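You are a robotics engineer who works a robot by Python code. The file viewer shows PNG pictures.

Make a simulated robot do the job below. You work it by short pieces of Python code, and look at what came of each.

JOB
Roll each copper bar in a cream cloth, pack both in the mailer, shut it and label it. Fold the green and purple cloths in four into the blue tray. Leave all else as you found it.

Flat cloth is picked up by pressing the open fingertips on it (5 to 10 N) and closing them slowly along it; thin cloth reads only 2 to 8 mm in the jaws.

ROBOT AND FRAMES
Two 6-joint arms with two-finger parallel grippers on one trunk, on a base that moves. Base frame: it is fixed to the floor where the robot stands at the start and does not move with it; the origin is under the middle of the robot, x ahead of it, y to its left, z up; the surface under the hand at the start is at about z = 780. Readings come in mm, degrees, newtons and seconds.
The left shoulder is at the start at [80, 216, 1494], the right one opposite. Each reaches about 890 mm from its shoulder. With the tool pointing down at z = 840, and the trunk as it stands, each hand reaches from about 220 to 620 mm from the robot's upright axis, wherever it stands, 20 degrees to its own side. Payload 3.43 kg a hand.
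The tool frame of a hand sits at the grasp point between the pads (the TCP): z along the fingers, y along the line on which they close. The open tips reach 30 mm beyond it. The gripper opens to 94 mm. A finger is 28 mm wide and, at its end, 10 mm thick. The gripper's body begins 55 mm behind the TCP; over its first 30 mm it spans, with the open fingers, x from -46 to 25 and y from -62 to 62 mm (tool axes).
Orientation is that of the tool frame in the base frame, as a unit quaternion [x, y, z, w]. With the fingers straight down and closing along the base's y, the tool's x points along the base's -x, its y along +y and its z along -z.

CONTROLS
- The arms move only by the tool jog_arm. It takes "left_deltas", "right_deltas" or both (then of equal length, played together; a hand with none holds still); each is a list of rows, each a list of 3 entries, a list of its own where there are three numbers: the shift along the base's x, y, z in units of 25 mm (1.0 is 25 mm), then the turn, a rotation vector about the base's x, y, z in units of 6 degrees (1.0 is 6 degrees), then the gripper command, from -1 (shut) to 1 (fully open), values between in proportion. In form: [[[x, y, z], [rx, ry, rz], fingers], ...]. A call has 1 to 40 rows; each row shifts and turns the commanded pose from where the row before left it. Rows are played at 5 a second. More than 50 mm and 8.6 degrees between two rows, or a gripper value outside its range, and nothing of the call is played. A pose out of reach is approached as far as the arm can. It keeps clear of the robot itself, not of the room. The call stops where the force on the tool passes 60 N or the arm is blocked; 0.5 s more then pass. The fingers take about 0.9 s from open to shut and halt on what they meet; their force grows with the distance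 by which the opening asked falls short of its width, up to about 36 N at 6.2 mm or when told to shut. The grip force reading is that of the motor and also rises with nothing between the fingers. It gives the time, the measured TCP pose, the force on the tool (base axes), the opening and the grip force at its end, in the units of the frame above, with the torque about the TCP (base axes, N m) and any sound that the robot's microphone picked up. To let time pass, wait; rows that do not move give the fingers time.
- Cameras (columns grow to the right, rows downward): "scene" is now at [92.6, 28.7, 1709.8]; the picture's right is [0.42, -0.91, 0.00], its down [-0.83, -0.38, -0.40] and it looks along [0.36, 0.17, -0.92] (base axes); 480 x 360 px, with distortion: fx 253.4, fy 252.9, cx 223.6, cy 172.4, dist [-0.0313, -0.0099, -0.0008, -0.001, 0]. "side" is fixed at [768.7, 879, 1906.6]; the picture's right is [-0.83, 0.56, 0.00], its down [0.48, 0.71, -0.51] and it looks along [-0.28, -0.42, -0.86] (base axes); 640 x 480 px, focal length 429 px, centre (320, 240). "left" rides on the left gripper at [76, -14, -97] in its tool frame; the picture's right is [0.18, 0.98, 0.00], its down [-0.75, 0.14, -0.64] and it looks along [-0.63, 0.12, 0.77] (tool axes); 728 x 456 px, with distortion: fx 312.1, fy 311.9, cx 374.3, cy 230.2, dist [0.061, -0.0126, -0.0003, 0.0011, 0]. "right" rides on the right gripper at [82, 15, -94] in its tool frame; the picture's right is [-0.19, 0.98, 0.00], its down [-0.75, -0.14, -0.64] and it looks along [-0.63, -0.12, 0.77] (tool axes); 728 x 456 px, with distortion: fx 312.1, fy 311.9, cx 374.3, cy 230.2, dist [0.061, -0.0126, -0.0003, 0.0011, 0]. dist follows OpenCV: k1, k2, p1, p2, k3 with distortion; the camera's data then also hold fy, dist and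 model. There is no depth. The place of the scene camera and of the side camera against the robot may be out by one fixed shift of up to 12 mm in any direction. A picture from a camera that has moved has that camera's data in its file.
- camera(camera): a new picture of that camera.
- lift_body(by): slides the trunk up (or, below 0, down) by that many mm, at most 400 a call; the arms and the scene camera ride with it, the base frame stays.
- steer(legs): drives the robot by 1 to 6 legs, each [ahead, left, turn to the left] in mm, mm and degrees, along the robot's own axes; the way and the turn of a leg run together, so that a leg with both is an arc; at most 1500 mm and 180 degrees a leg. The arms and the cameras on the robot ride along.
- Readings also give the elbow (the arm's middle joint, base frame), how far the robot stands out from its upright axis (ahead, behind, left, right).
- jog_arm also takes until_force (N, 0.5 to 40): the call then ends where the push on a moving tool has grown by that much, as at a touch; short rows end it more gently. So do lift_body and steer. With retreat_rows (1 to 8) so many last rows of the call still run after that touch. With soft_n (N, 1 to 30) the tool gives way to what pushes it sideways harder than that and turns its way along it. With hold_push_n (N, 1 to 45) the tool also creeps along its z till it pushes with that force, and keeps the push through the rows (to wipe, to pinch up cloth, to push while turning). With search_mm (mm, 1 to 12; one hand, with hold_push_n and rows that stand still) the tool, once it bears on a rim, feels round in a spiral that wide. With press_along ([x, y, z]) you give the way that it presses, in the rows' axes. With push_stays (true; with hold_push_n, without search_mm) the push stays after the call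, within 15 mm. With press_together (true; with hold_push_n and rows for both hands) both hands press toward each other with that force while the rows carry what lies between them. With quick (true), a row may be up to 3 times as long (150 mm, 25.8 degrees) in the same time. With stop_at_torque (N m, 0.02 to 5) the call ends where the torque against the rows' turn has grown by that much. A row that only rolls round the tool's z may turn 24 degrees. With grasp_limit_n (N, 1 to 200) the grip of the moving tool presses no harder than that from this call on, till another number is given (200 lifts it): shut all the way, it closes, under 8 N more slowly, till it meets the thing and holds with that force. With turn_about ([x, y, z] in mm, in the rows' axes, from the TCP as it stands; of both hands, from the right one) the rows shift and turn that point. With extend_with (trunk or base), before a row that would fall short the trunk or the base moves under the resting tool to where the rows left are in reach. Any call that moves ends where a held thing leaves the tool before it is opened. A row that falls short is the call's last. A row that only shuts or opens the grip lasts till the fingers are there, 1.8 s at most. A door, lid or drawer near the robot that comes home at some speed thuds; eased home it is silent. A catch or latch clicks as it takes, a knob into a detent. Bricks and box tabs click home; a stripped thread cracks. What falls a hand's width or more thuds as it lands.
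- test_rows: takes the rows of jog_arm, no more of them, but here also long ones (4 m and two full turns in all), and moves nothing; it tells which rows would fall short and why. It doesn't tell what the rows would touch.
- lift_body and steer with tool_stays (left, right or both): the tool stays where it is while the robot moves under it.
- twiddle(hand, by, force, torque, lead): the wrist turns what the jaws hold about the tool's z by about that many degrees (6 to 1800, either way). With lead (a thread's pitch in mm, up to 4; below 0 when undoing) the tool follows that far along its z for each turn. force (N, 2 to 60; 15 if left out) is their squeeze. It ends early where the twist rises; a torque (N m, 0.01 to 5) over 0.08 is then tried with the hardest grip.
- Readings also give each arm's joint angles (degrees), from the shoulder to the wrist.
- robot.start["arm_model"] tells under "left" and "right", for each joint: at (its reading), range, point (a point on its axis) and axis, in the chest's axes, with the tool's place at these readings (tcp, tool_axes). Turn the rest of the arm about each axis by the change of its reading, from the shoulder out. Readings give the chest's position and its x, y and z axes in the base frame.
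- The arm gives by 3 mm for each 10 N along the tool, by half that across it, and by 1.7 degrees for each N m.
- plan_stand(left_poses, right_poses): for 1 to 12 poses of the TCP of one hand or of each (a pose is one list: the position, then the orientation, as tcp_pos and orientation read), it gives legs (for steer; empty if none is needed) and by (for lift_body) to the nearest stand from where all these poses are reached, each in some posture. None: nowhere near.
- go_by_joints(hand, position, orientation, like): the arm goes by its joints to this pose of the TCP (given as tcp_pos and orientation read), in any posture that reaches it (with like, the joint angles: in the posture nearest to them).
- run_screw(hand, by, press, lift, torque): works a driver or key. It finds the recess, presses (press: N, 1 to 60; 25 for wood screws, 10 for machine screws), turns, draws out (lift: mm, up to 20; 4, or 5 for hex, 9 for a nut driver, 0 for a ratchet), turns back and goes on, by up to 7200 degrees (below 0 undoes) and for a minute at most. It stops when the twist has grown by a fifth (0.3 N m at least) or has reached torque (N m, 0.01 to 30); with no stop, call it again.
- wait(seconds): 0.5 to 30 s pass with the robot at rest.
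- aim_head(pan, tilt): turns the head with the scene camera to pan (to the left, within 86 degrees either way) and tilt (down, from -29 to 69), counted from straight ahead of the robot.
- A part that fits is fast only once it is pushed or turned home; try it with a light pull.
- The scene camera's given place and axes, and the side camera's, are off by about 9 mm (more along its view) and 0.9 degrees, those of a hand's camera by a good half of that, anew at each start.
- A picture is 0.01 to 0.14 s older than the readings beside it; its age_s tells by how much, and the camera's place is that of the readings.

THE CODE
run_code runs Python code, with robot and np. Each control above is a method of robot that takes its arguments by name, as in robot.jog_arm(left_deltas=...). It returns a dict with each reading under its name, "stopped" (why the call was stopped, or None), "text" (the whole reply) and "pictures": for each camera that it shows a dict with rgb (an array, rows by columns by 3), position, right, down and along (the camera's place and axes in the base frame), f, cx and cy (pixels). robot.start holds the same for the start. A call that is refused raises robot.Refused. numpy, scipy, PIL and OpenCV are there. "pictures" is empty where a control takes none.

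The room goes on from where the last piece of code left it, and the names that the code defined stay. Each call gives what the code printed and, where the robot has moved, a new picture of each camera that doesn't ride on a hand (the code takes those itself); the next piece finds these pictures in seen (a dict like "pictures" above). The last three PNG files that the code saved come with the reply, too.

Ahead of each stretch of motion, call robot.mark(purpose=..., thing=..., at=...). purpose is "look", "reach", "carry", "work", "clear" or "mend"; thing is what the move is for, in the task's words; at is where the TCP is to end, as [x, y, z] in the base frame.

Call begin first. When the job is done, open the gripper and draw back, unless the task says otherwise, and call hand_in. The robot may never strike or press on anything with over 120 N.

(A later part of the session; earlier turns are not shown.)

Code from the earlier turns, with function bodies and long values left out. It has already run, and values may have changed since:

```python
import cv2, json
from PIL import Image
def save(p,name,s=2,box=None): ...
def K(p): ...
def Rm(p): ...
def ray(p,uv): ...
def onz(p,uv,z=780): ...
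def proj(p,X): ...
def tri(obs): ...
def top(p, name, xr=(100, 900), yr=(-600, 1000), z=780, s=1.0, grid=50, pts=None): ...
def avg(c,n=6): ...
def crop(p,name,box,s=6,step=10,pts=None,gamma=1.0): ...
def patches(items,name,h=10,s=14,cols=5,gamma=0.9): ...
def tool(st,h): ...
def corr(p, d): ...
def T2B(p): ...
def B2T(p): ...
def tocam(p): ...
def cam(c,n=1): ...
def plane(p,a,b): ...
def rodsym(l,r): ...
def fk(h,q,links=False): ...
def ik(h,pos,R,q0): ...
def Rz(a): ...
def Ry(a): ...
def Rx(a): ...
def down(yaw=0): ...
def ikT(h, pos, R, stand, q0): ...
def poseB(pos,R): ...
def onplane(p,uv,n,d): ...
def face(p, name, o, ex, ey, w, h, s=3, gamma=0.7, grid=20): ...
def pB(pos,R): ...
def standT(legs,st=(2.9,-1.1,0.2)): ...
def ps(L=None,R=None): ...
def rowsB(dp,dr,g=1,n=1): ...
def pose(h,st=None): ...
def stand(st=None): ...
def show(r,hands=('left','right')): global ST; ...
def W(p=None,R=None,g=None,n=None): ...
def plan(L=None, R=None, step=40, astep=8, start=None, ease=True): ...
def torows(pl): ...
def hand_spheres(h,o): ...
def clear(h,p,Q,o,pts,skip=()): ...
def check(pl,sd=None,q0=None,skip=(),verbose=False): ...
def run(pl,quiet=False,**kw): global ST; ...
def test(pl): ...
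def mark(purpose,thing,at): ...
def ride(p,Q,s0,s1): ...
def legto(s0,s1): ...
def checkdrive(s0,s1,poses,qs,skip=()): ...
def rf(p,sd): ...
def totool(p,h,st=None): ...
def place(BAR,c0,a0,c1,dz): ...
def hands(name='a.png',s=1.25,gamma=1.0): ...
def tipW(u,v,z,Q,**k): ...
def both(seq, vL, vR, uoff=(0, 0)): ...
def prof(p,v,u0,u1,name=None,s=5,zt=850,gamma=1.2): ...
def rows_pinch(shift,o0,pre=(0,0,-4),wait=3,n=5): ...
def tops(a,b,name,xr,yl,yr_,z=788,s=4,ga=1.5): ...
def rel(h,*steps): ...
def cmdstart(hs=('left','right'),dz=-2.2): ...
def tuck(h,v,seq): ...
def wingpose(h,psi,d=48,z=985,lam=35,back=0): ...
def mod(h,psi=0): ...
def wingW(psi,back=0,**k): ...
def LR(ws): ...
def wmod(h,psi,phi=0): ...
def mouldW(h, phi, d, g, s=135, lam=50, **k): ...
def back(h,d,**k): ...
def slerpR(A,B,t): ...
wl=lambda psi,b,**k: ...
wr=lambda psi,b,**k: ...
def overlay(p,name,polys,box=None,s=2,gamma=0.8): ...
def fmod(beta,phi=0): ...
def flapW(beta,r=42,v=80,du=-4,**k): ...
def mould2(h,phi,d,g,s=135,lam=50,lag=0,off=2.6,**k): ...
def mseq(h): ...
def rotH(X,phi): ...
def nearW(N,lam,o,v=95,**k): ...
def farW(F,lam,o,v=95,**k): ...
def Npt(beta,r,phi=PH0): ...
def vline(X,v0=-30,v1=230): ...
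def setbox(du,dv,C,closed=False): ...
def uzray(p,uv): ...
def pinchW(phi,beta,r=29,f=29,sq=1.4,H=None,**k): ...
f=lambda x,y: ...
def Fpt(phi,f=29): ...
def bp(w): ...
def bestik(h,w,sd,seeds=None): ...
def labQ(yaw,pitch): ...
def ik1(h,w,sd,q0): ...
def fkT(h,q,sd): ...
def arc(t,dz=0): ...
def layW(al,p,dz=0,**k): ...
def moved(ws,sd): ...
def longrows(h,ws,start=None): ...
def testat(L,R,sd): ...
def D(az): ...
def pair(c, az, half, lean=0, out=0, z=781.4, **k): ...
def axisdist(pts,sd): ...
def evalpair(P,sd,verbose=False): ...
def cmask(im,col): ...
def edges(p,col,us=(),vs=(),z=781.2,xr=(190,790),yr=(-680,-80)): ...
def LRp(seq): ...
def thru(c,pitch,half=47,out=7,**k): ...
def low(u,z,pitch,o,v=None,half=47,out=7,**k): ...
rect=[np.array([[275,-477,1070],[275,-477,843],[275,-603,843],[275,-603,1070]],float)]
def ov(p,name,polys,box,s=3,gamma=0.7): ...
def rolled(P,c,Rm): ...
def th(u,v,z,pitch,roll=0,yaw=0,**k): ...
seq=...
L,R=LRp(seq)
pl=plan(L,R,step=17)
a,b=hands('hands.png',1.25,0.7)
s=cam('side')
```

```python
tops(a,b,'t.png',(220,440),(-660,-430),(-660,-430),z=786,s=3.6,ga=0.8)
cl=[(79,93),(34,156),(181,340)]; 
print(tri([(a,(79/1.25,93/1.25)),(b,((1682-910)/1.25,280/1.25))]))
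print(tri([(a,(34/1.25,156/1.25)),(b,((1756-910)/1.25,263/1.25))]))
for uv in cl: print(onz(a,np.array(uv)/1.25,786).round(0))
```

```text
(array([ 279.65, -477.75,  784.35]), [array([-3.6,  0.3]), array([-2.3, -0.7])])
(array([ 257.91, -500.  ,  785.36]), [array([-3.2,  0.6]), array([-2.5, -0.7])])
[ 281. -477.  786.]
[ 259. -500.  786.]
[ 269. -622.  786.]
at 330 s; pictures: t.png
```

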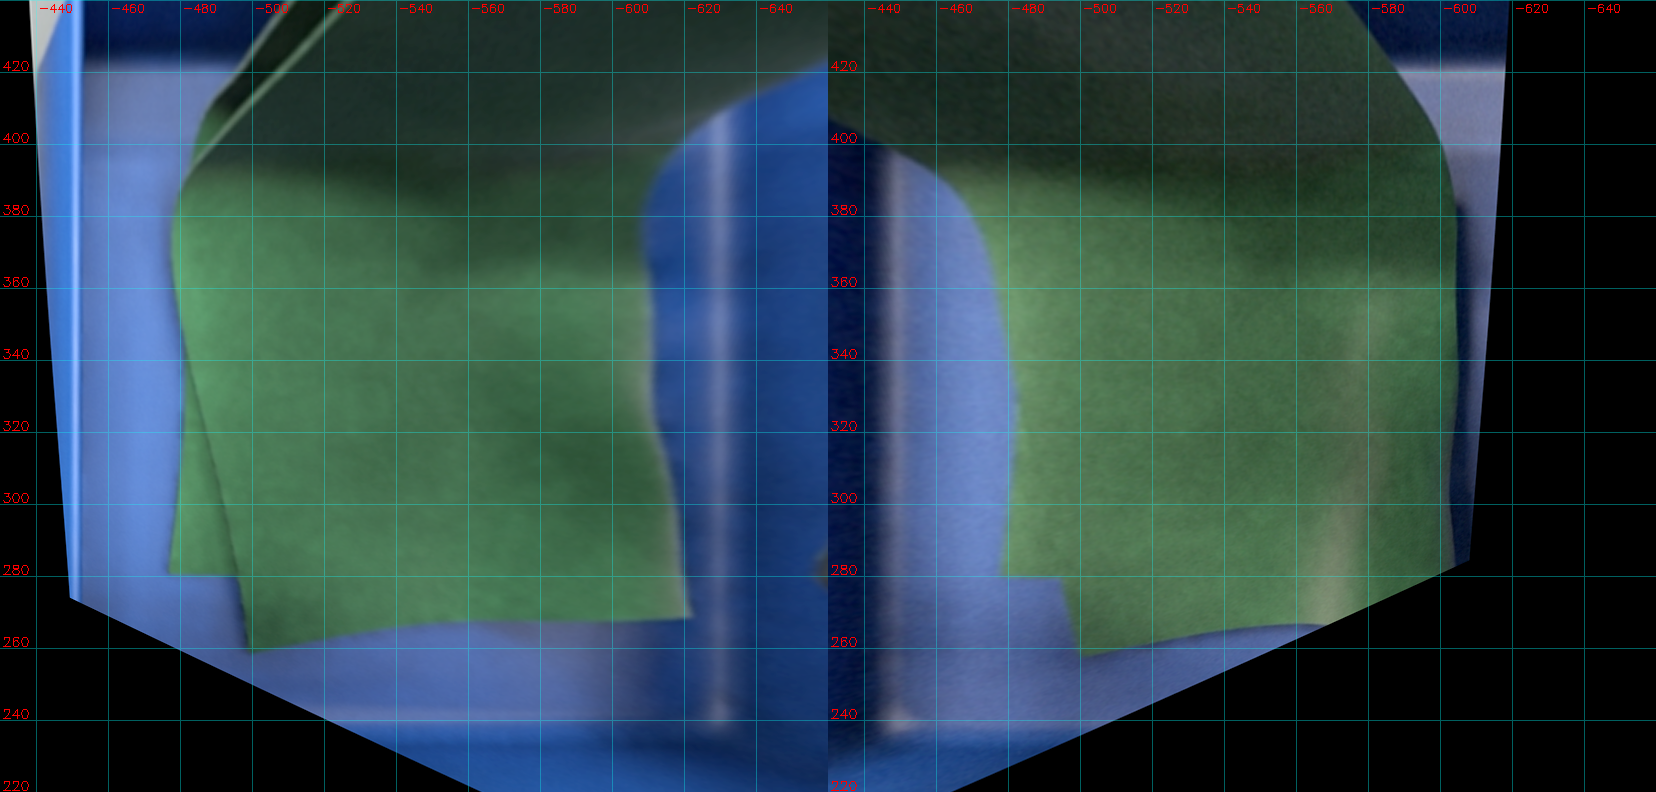

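```python
a=cam('left',3) if False else cam('left')
crop(a,'l.png',(200,50,420,210),6,20,gamma=0.6)
crop(a,'l2.png',(10,50,260,160),5,20,gamma=0.7)
def faceim(p,name,v,ur,zr,s=5,gamma=0.6):
    us=np.arange(ur[0],ur[1],1/s); zs=np.arange(zr[1],zr[0],-1/s); U,Z=np.meshgrid(us,zs)
    uv=proj(p,np.c_[U.ravel(),np.full(U.size,v),Z.ravel()]).reshape(U.shape+(2,)).astype(np.float32)
    im=cv2.remap(p['rgb'],uv[...,0],uv[...,1],cv2.INTER_CUBIC); im=(255*(im/255.)**gamma).astype(np.uint8); ov_=im.copy()
    for x in range(int(np.ceil(ur[0]/20)*20),int(ur[1])+1,20): c=int((x-ur[0])*s); cv2.line(ov_,(c,0),(c,im.shape[0]),(0,255,255),1)
    for z in range(int(np.ceil(zr[0]/20)*20),int(zr[1])+1,20): r_=int((zr[1]-z)*s); cv2.line(ov_,(0,r_),(im.shape[1],r_),(0,255,255),1)
    im=cv2.addWeighted(ov_,.3,im,.7,0)
    for x in range(int(np.ceil(ur[0]/20)*20),int(ur[1])+1,20): cv2.putText(im,str(x),(int((x-ur[0])*s)+2,12),0,.4,(255,0,0),1)
    for z in range(int(np.ceil(zr[0]/20)*20),int(zr[1])+1,20): cv2.putText(im,str(z),(2,int((zr[1]-z)*s)-2),0,.4,(255,0,0),1)
    Image.fromarray(im).save(name)
faceim(a,'f.png',-475,(250,430),(750,930))
print(a['position'])
```

```text
[ 311.73 -397.8   990.27]
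at 330 s; pictures: l.png, l2.png, f.png
```

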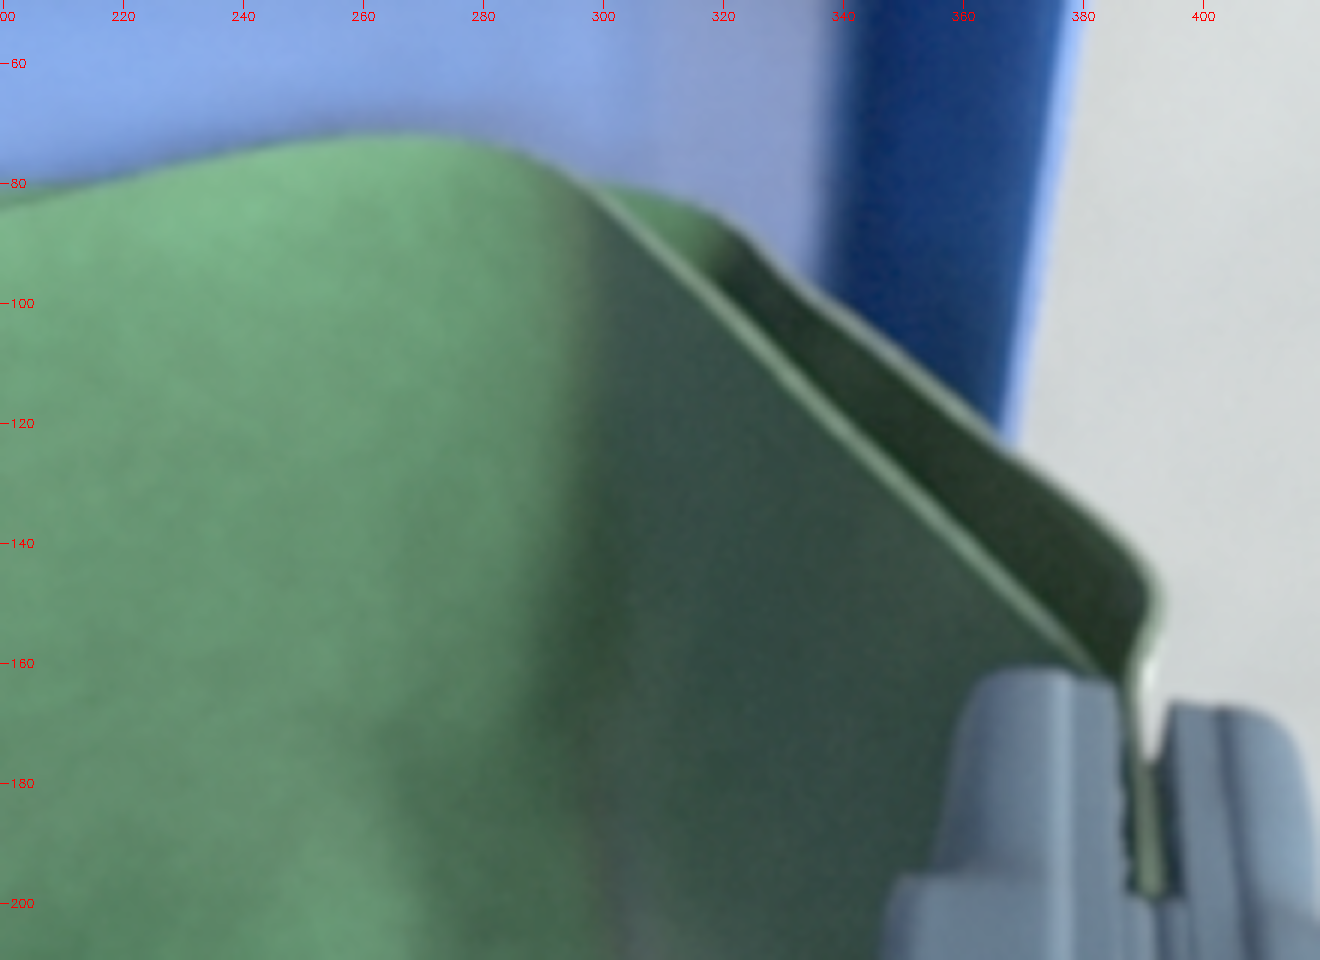

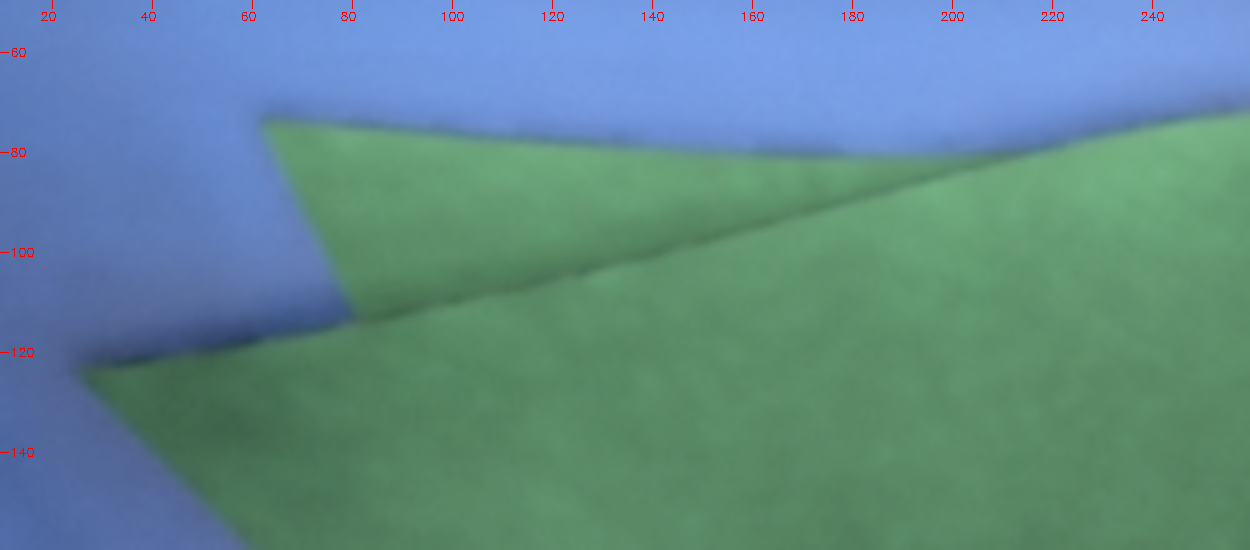

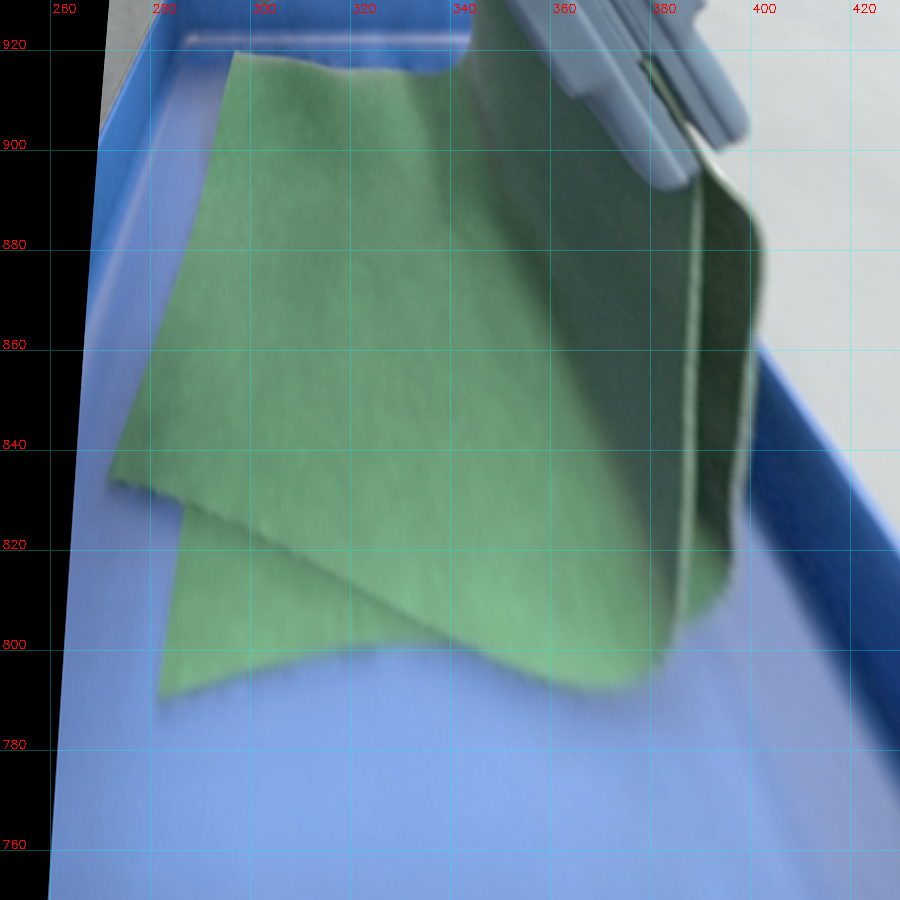

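```python
sd=stand(); print(sd)
for u,z,pt in [(446,897,92),(446,897,85),(456,897,85),(456,910,80),(265,1022,88),(265,1022,80)]:
    print(u,z,pt); evalpair(th(u,-534,z,pt,1.7),sd,True)
for zc in (1500,1540,1580):
    s2=sd.copy(); s2[3]=zc; print(zc)
    for u,z,pt in [(265,1040,90),(265,1022,90),(390,902,80),(290,798,58)]: evalpair(th(u,-534,z,pt,1.7),s2,True)
```

```text
[-207.3  -432.42    0.11 1437.8 ]
446 897 92
    [([-23, 58, 0, 12, 6, -68, -69], np.float64(14.1), 389, (76, 'tray')), ([-3, 42, 0, 43, 9, -87, -87], np.float64(0.0), 402, (73, 'tray'))] apart 19
446 897 85
    [([-24, 52, 0, 25, 3, -70, -67], np.float64(0.0), 370, (75, 'tray')), ([-3, 35, 0, 56, 8, -85, -87], np.float64(0.0), 374, (72, 'tray'))] apart 19
456 897 85
    [([-24, 58, 0, 12, 3, -63, -68], np.float64(3.1), 386, (76, 'tray')), ([-3, 37, 0, 52, 8, -83, -88], np.float64(0.0), 384, (73, 'tray'))] apart 19
456 910 80
    [([-25, 46, 0, 38, 1, -73, -66], np.float64(0.0), 352, (88, 'tray')), ([-3, 32, 0, 62, 8, -84, -87], np.float64(0.0), 365, (85, 'tray'))] apart 19
265 1022 88
    [([-33, 21, 0, 101, 4, -115, -55], np.float64(11.2), 251, (200, 'tray')), ([-4, 7, 0, 117, 10, -115, -80], np.float64(28.4), 265, (197, 'tray'))] apart 19
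265 1022 80
    [([-35, 18, 0, 106, -1, -113, -56], np.float64(0.0), 239, (199, 'tray')), ([-5, 6, 0, 122, 9, -115, -81], np.float64(6.0), 259, (195, 'tray'))] apart 19
1500
    [([-32, 21, 0, 95, 5, -112, -56], np.float64(0.0), 251, (219, 'tray')), ([-4, 8, 0, 110, 10, -115, -81], np.float64(9.7), 268, (215, 'tray'))] apart 19
    [([-32, 20, 0, 93, 5, -109, -56], np.float64(0.0), 249, (201, 'tray')), ([-4, 9, 0, 107, 10, -115, -81], np.float64(0.0), 269, (197, 'tray'))] apart 19
    [([-28, 33, 0, 48, 0, -70, -63], np.float64(0.0), 303, (79, 'tray')), ([-4, 20, 0, 68, 8, -78, -88], np.float64(0.0), 316, (75, 'tray'))] apart 19
    [([-40, 11, 0, 57, -23, -42, -38], np.float64(0.0), 217, (-7, 'tray')), ([-6, -4, 0, 75, 8, -38, -90], np.float64(0.0), 232, (-7, 'tray'))] apart 19
1540
    [([-32, 19, 0, 90, 5, -106, -56], np.float64(0.0), 247, (219, 'tray')), ([-4, 8, 0, 104, 9, -111, -82], np.float64(0.0), 266, (215, 'tray'))] apart 19
    [([-32, 18, 0, 87, 5, -103, -57], np.float64(0.0), 246, (201, 'tray')), ([-4, 7, 0, 102, 9, -108, -83], np.float64(0.0), 263, (197, 'tray'))] apart 19
    [([-28, 38, 0, 32, 0, -59, -63], np.float64(0.0), 319, (79, 'tray')), ([-4, 22, 0, 58, 9, -70, -89], np.float64(0.0), 323, (75, 'tray'))] apart 19
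    [([-40, 17, 0, 40, -31, -31, -30], np.float64(0.0), 224, (-7, 'tray')), ([-6, 0, 0, 62, 10, -29, -93], np.float64(0.0), 240, (-7, 'tray'))] apart 19
1580
    [([-32, 18, 0, 84, 5, -99, -57], np.float64(0.0), 245, (219, 'tray')), ([-4, 6, 0, 99, 9, -104, -83], np.float64(0.0), 261, (215, 'tray'))] apart 19
    [([-32, 18, 0, 81, 5, -96, -57], np.float64(0.0), 244, (201, 'tray')), ([-4, 6, 0, 96, 9, -101, -84], np.float64(0.0), 260, (197, 'tray'))] apart 19
    [([-28, 44, 0, 12, 0, -43, -63], np.float64(13.0), 337, (79, 'tray')), ([-4, 26, 0, 45, 9, -60, -91], np.float64(0.0), 337, (75, 'tray'))] apart 19
    [([-40, 28, 0, 12, -53, -18, -5], np.float64(13.4), 249, (-7, 'tray')), ([-6, 6, 0, 45, 16, -19, -99], np.float64(0.0), 257, (-7, 'tray'))] apart 19
at 330 s; pictures: none, as the robot has not moved
```

```python
seq=[th(335,-534,962,60,1.7),th(283,-534,1018,66,1.7),th(245,-533,1032,69,1.7),th(214,-532,1027,70,1.7)]
evalpair(seq[-1],stand(),True)
L,R=LRp(seq)
pl=plan(L,R,step=24); q=check(pl,skip=('label',)); 
t=robot.test_rows(**torows(pl))['text']; print(t)
if t.startswith('every'):
    mark('mend','green cloth',L[-1]['p'])
    r=run(pl)
    a,b=hands('hands.png',1.25,0.7)
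    s=cam('side'); crop(s,'s.png',(150,0,270,120),7,20)
```

```text
[([-43, 8, 0, 120, -10, -109, -53], np.float64(0.0), 211, (204, 'tray')), ([-7, -7, 0, 136, 6, -108, -81], np.float64(0.0), 228, (201, 'tray'))] apart 19
rows 12 clear {'left': (77, 'tray', 'finger', 0), 'right': (74, 'tray', 'finger', 0)} ik err {'left': 0, 'right': 0} jump {'left': 5, 'right': 6} hands apart (19, 1) q end {'left': [-43.0, 8.0, 0.0, 120.0, -10.0, -109.0, -53.0], 'right': [-7.0, -7.0, 0.0, 136.0, 6.0, -108.0, -81.0]}
every row is in reach
t=333.0 stopped=None stand=[-206.9 -432.6    0.1 1437.8]
 left: p=[ 204.3 -482.3 1056.5] z=[ 0.34 -0.1  -0.94] x=[ 0.04  1.   -0.09] F=[-0.2 -6.2  4.5] T=[0.68 0.11 0.28] open=2.7 grip=35.8
 right: p=[ 203.9 -583.7 1053.6] z=[ 0.33  0.15 -0.93] x=[ 0.04 -0.99 -0.15] F=[2.  2.  0.1] T=[-0.23  0.36 -0.32] open=2.9 grip=14.4
 left joints allow a turn about the tool's z of: [110.0, -220.0]
 right joints allow a turn about the tool's z of: [250.0, -90.0]
at 334 s; pictures: scene, side, hands.png, s.png
```

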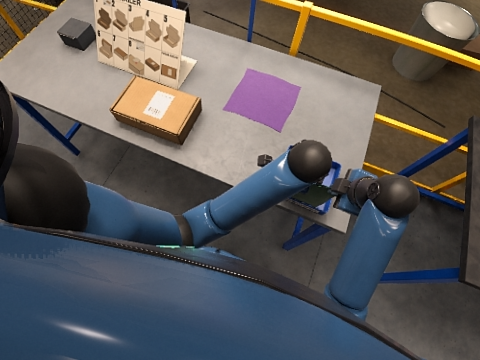

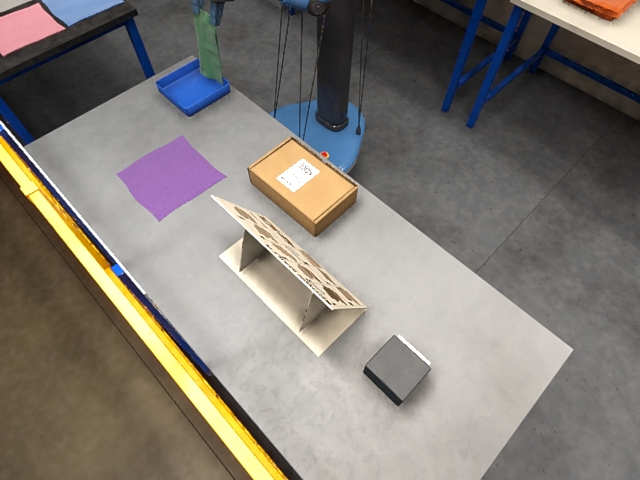

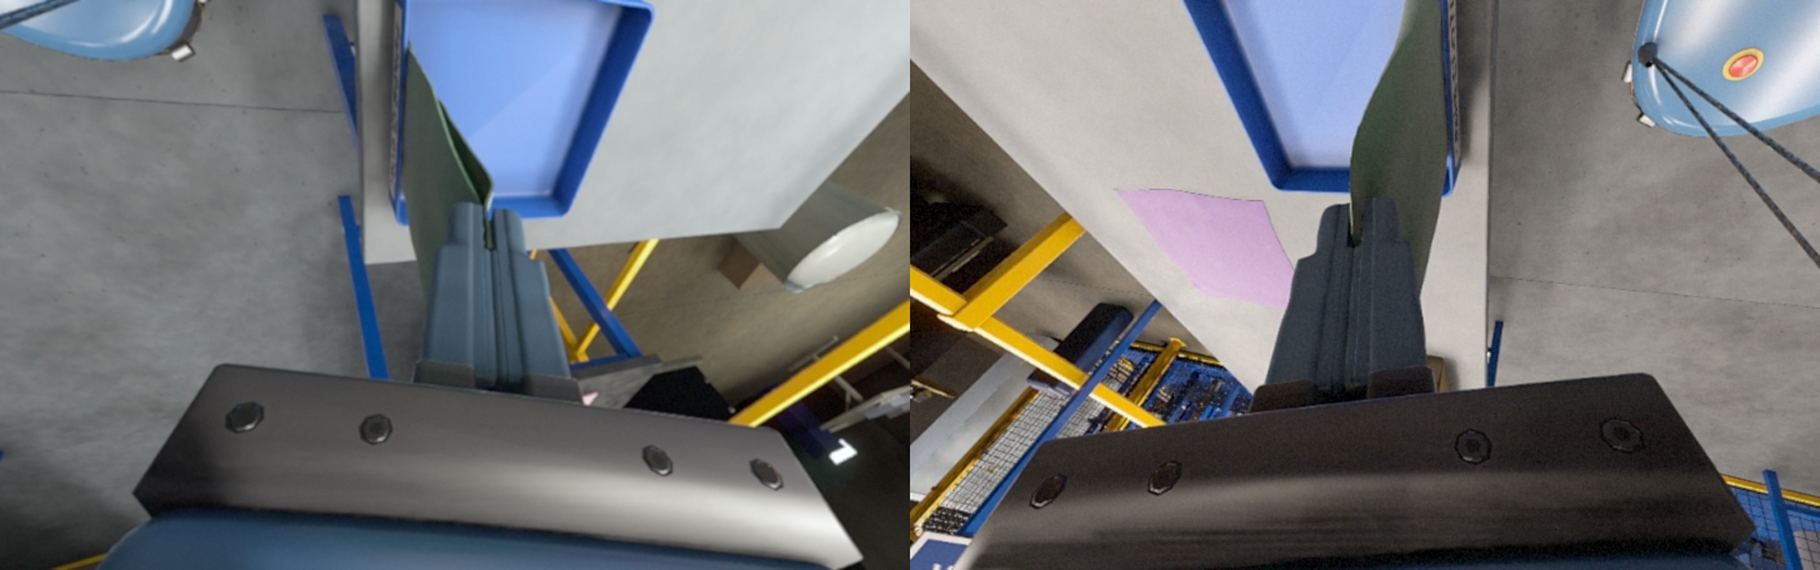

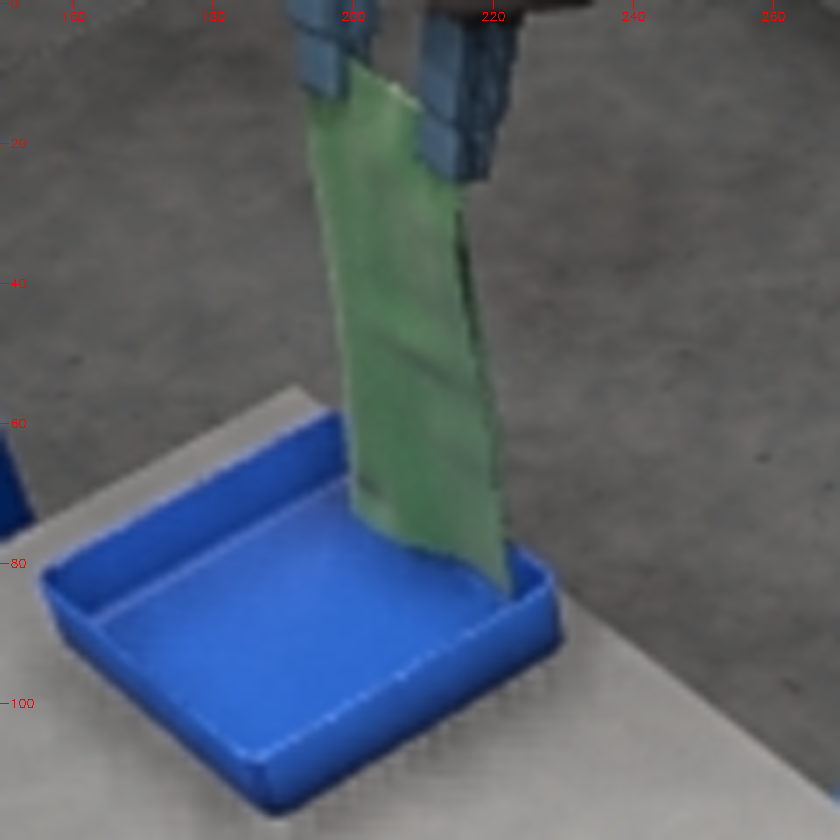

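```python
a=cam('left'); b=cam('right')
crop(a,'l.png',(290,10,420,190),6,20,gamma=0.6)
crop(b,'r.png',(330,0,460,180),6,20,gamma=0.6)
for z in (785,792,800): print(onz(a,(327,35),z).round(0))
```

```text
[ 242. -491.  785.]
[ 241. -489.  792.]
[ 239. -487.  800.]
at 334 s; pictures: l.png, r.png
```

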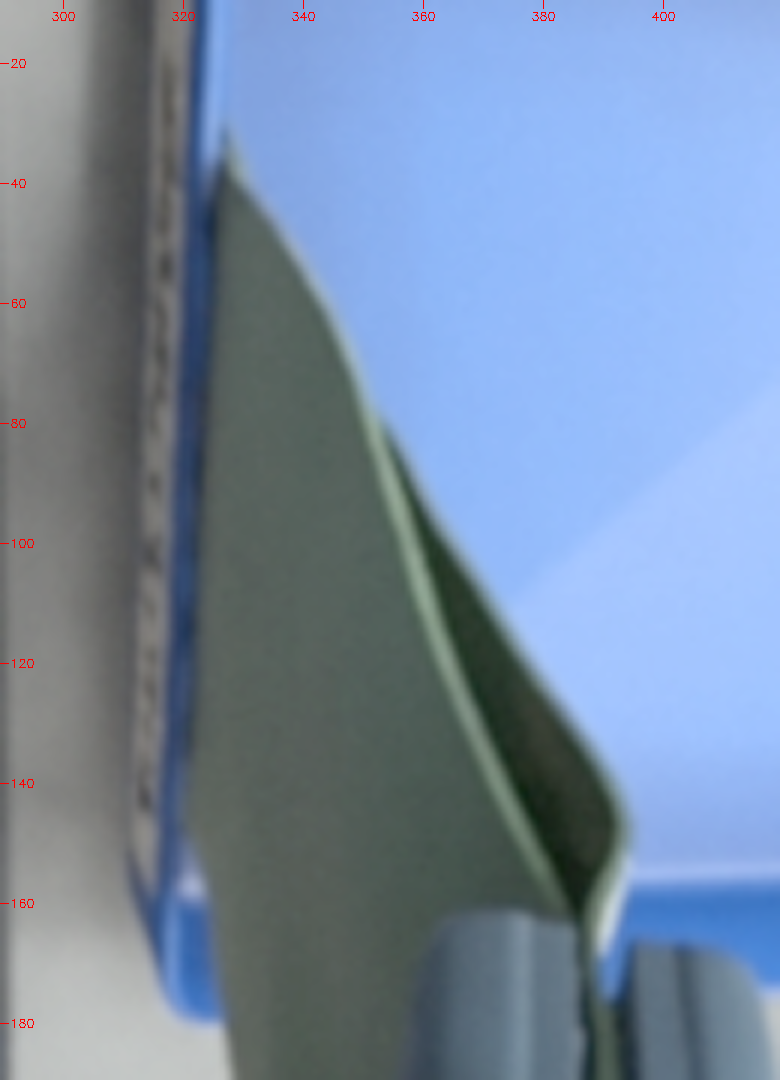

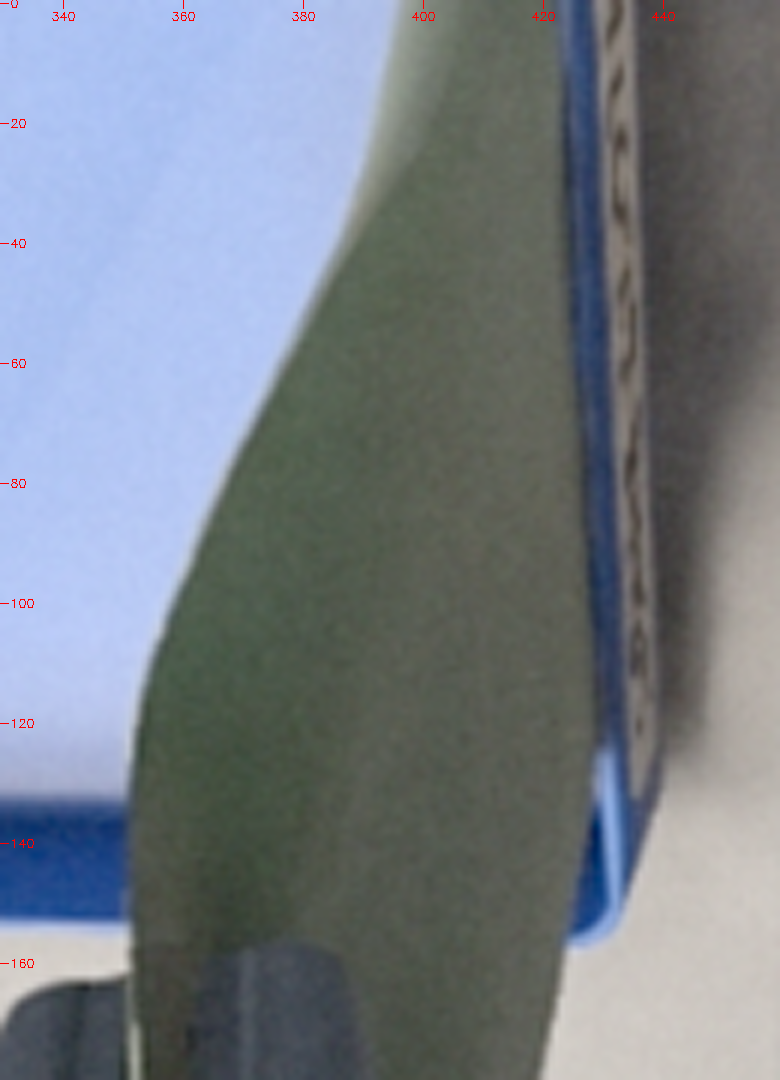

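```python
seq=[th(217,-532,1015,70,1.7),th(240,-532,1005,70,1.7),th(272,-532,979,70,1.7),th(312,-532,942,70,1.7),th(365,-532,900,70,1.7),th(428,-532,896,70,1.7)]
evalpair(seq[-1],stand(),True)
L,R=LRp(seq)
pl=plan(L,R,step=17); q=check(pl,skip=('label',)); 
t=robot.test_rows(**torows(pl))['text']; print(t)
if t.startswith('every'):
    mark('work','green cloth',L[-1]['p'])
    r=run(pl)
    a,b=hands('hands.png',1.25,0.7)
    s=cam('side'); crop(s,'s.png',(140,20,260,130),7,20)
    tops(a,b,'t.png',(220,440),(-660,-430),(-660,-430),z=786,s=3.6,ga=0.8)
```

```text
[([-27, 31, 0, 61, -4, -71, -64], np.float64(0.0), 295, (71, 'tray')), ([-4, 20, 0, 78, 7, -77, -87], np.float64(0.0), 312, (68, 'tray'))] apart 19
rows 18 clear {'left': (73, 'tray', 'finger', 16), 'right': (69, 'tray', 'finger', 17)} ik err {'left': 0, 'right': 0} jump {'left': 5, 'right': 4} hands apart (19, 2) q end {'left': [-27.0, 31.0, 0.0, 61.0, -4.0, -71.0, -64.0], 'right': [-4.0, 20.0, 0.0, 78.0, 7.0, -77.0, -87.0]}
every row is in reach
t=337.6 stopped=None stand=[-207.2 -432.5    0.1 1437.8]
 left: p=[ 417.9 -482.4  925.8] z=[ 0.34 -0.09 -0.94] x=[ 0.04  1.   -0.08] F=[ 0.6 -7.7  3.4] T=[0.84 0.2  0.4 ] open=2.7 grip=35.9
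 right: p=[ 418.5 -583.2  922. ] z=[ 0.34  0.14 -0.93] x=[ 0.04 -0.99 -0.13] F=[ 0.1  2.  -0.6] T=[-0.42  0.02 -0.31] open=2.9 grip=14.4
 left joints allow a turn about the tool's z of: [100.0, -230.0]
 right joints allow a turn about the tool's z of: [260.0, -80.0]
at 338 s; pictures: scene, side, hands.png, s.png, t.png
```

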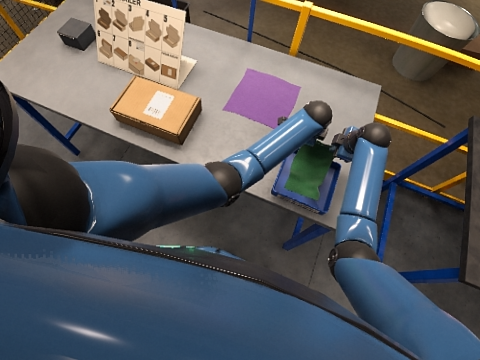

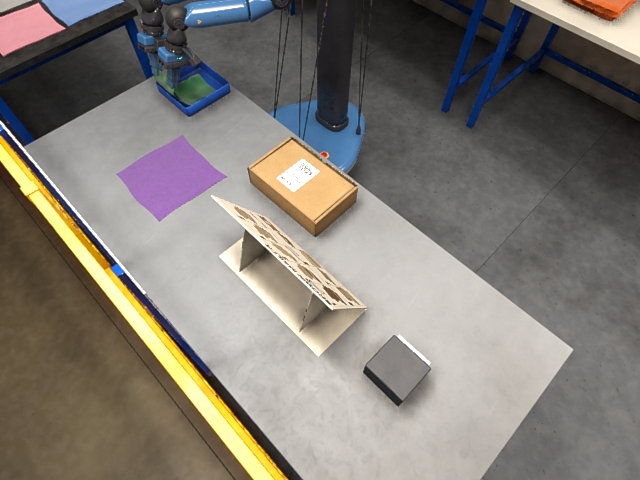

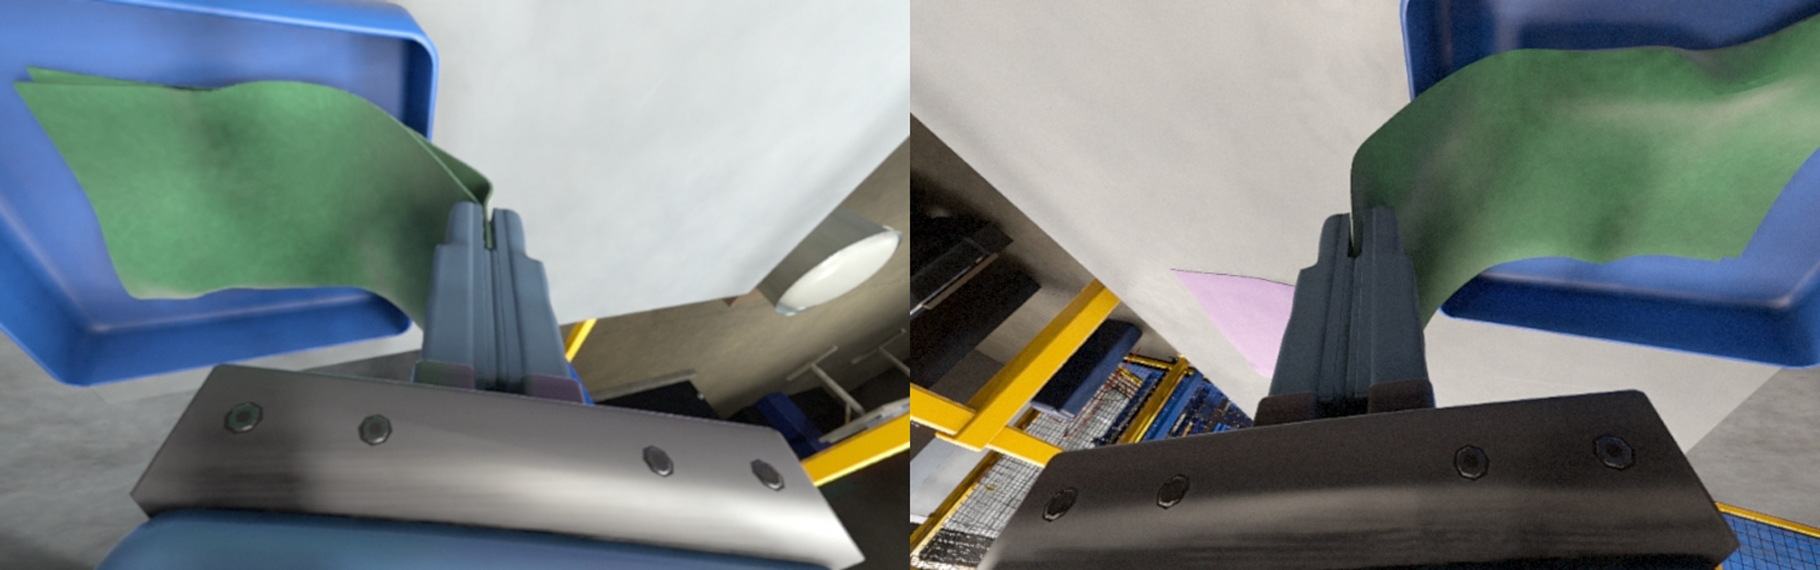

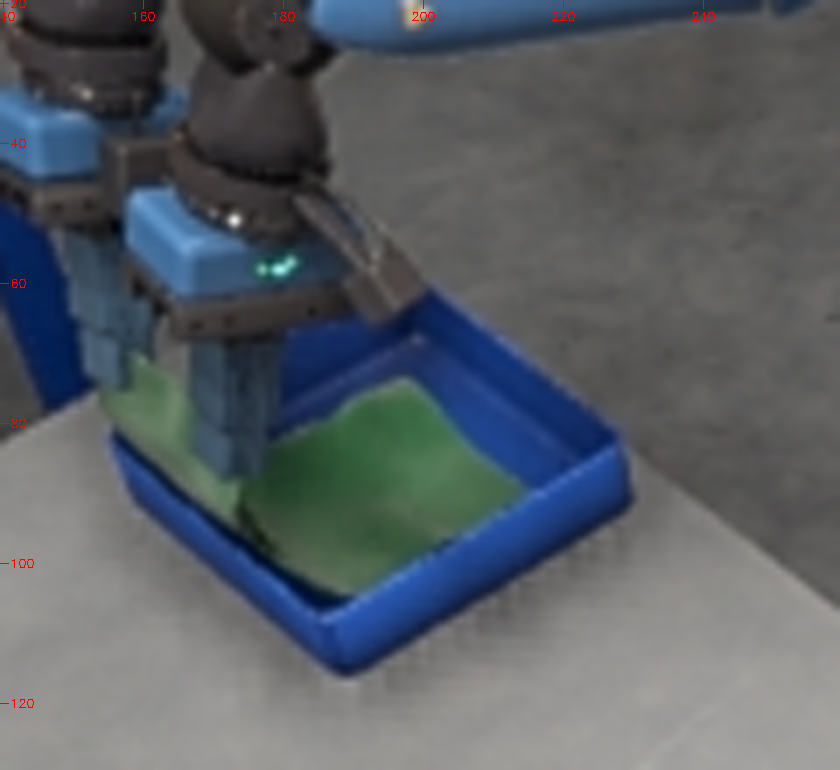

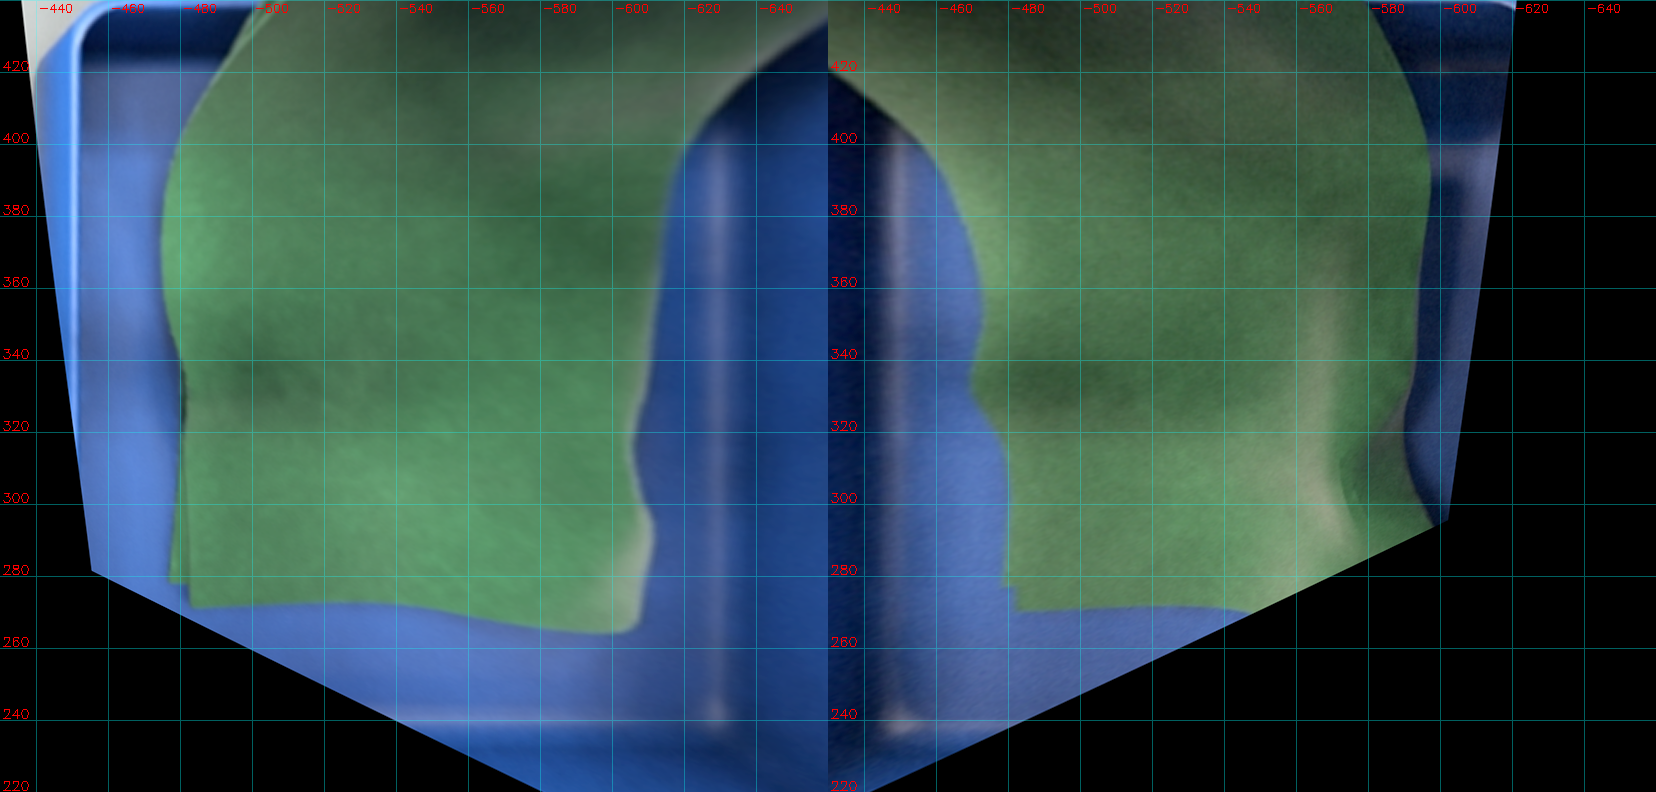

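```python
seq=[th(394,-533,894,68,1.5),th(360,-535,883,65,1.0),th(330,-537,861,62,.6),th(306,-538,830,60,.2),th(293,-539,800,58,0)]
L,R=LRp(seq)
pl=plan(L,R,step=15); q=check(pl,skip=('label','tray'))
# rim clearance
def rimclear(P,o=3):
    out=[]
    for h in ('left','right'):
        s_=hand_spheres(h,o); c=s_[:,:3]@P[h]['R'].T+P[h]['p']; r_=s_[:,3]; best=1e9
        for lo,hi in (((231,-642,780),(237,-438,822)),((424,-642,780),(430,-438,822)),((231,-642,780),(430,-633,822)),((231,-447,780),(430,-438,822))):
            best=min(best,(np.linalg.norm(np.maximum(np.maximum(np.array(lo)-c,c-np.array(hi)),0),axis=1)-r_).min())
        out.append(round(float(best)))
    return out
print([rimclear(P) for P in seq], rimclear(seq[-1],24))
t=robot.test_rows(**torows(pl))['text']; print(t)
if t.startswith('every'):
    mark('work','green cloth',L[-1]['p'])
    r=run(pl)
    a,b=hands('hands.png',1.25,0.7)
    s=cam('side'); crop(s,'s.png',(140,20,260,130),7,20)
    tops(a,b,'t.png',(220,440),(-640,-440),(-640,-440),z=788,s=3.6,ga=0.8)
```

```text
rows 15 clear {'left': (62, 'table', 'hand', 15), 'right': (62, 'table', 'hand', 15)} ik err {'left': 0, 'right': 0} jump {'left': 4, 'right': 4} hands apart (18, 0) q end {'left': [-40.0, 7.0, 0.0, 75.0, -18.0, -53.0, -45.0], 'right': [-6.0, -8.0, 0.0, 91.0, 5.0, -50.0, -87.0]}
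[[75, 76], [65, 69], [47, 50], [30, 34], [14, 14]] [4, 4]
every row is in reach
t=340.8 stopped=None stand=[-207.3 -432.5    0.1 1437.8]
 left: p=[ 276.3 -488.1  824.4] z=[ 0.52 -0.12 -0.84] x=[ 0.06  0.99 -0.1 ] F=[-0.9 -7.4  5.6] T=[0.87 0.23 0.58] open=2.7 grip=35.9
 right: p=[ 275.9 -590.2  824.9] z=[ 0.53  0.13 -0.84] x=[ 0.07 -0.99 -0.11] F=[0.9 2.  0.5] T=[-0.31  0.29 -0.3 ] open=2.9 grip=14.1
 left joints allow a turn about the tool's z of: [120.0, -210.0]
 right joints allow a turn about the tool's z of: [260.0, -80.0]
at 341 s; pictures: scene, side, hands.png, s.png, t.png
```

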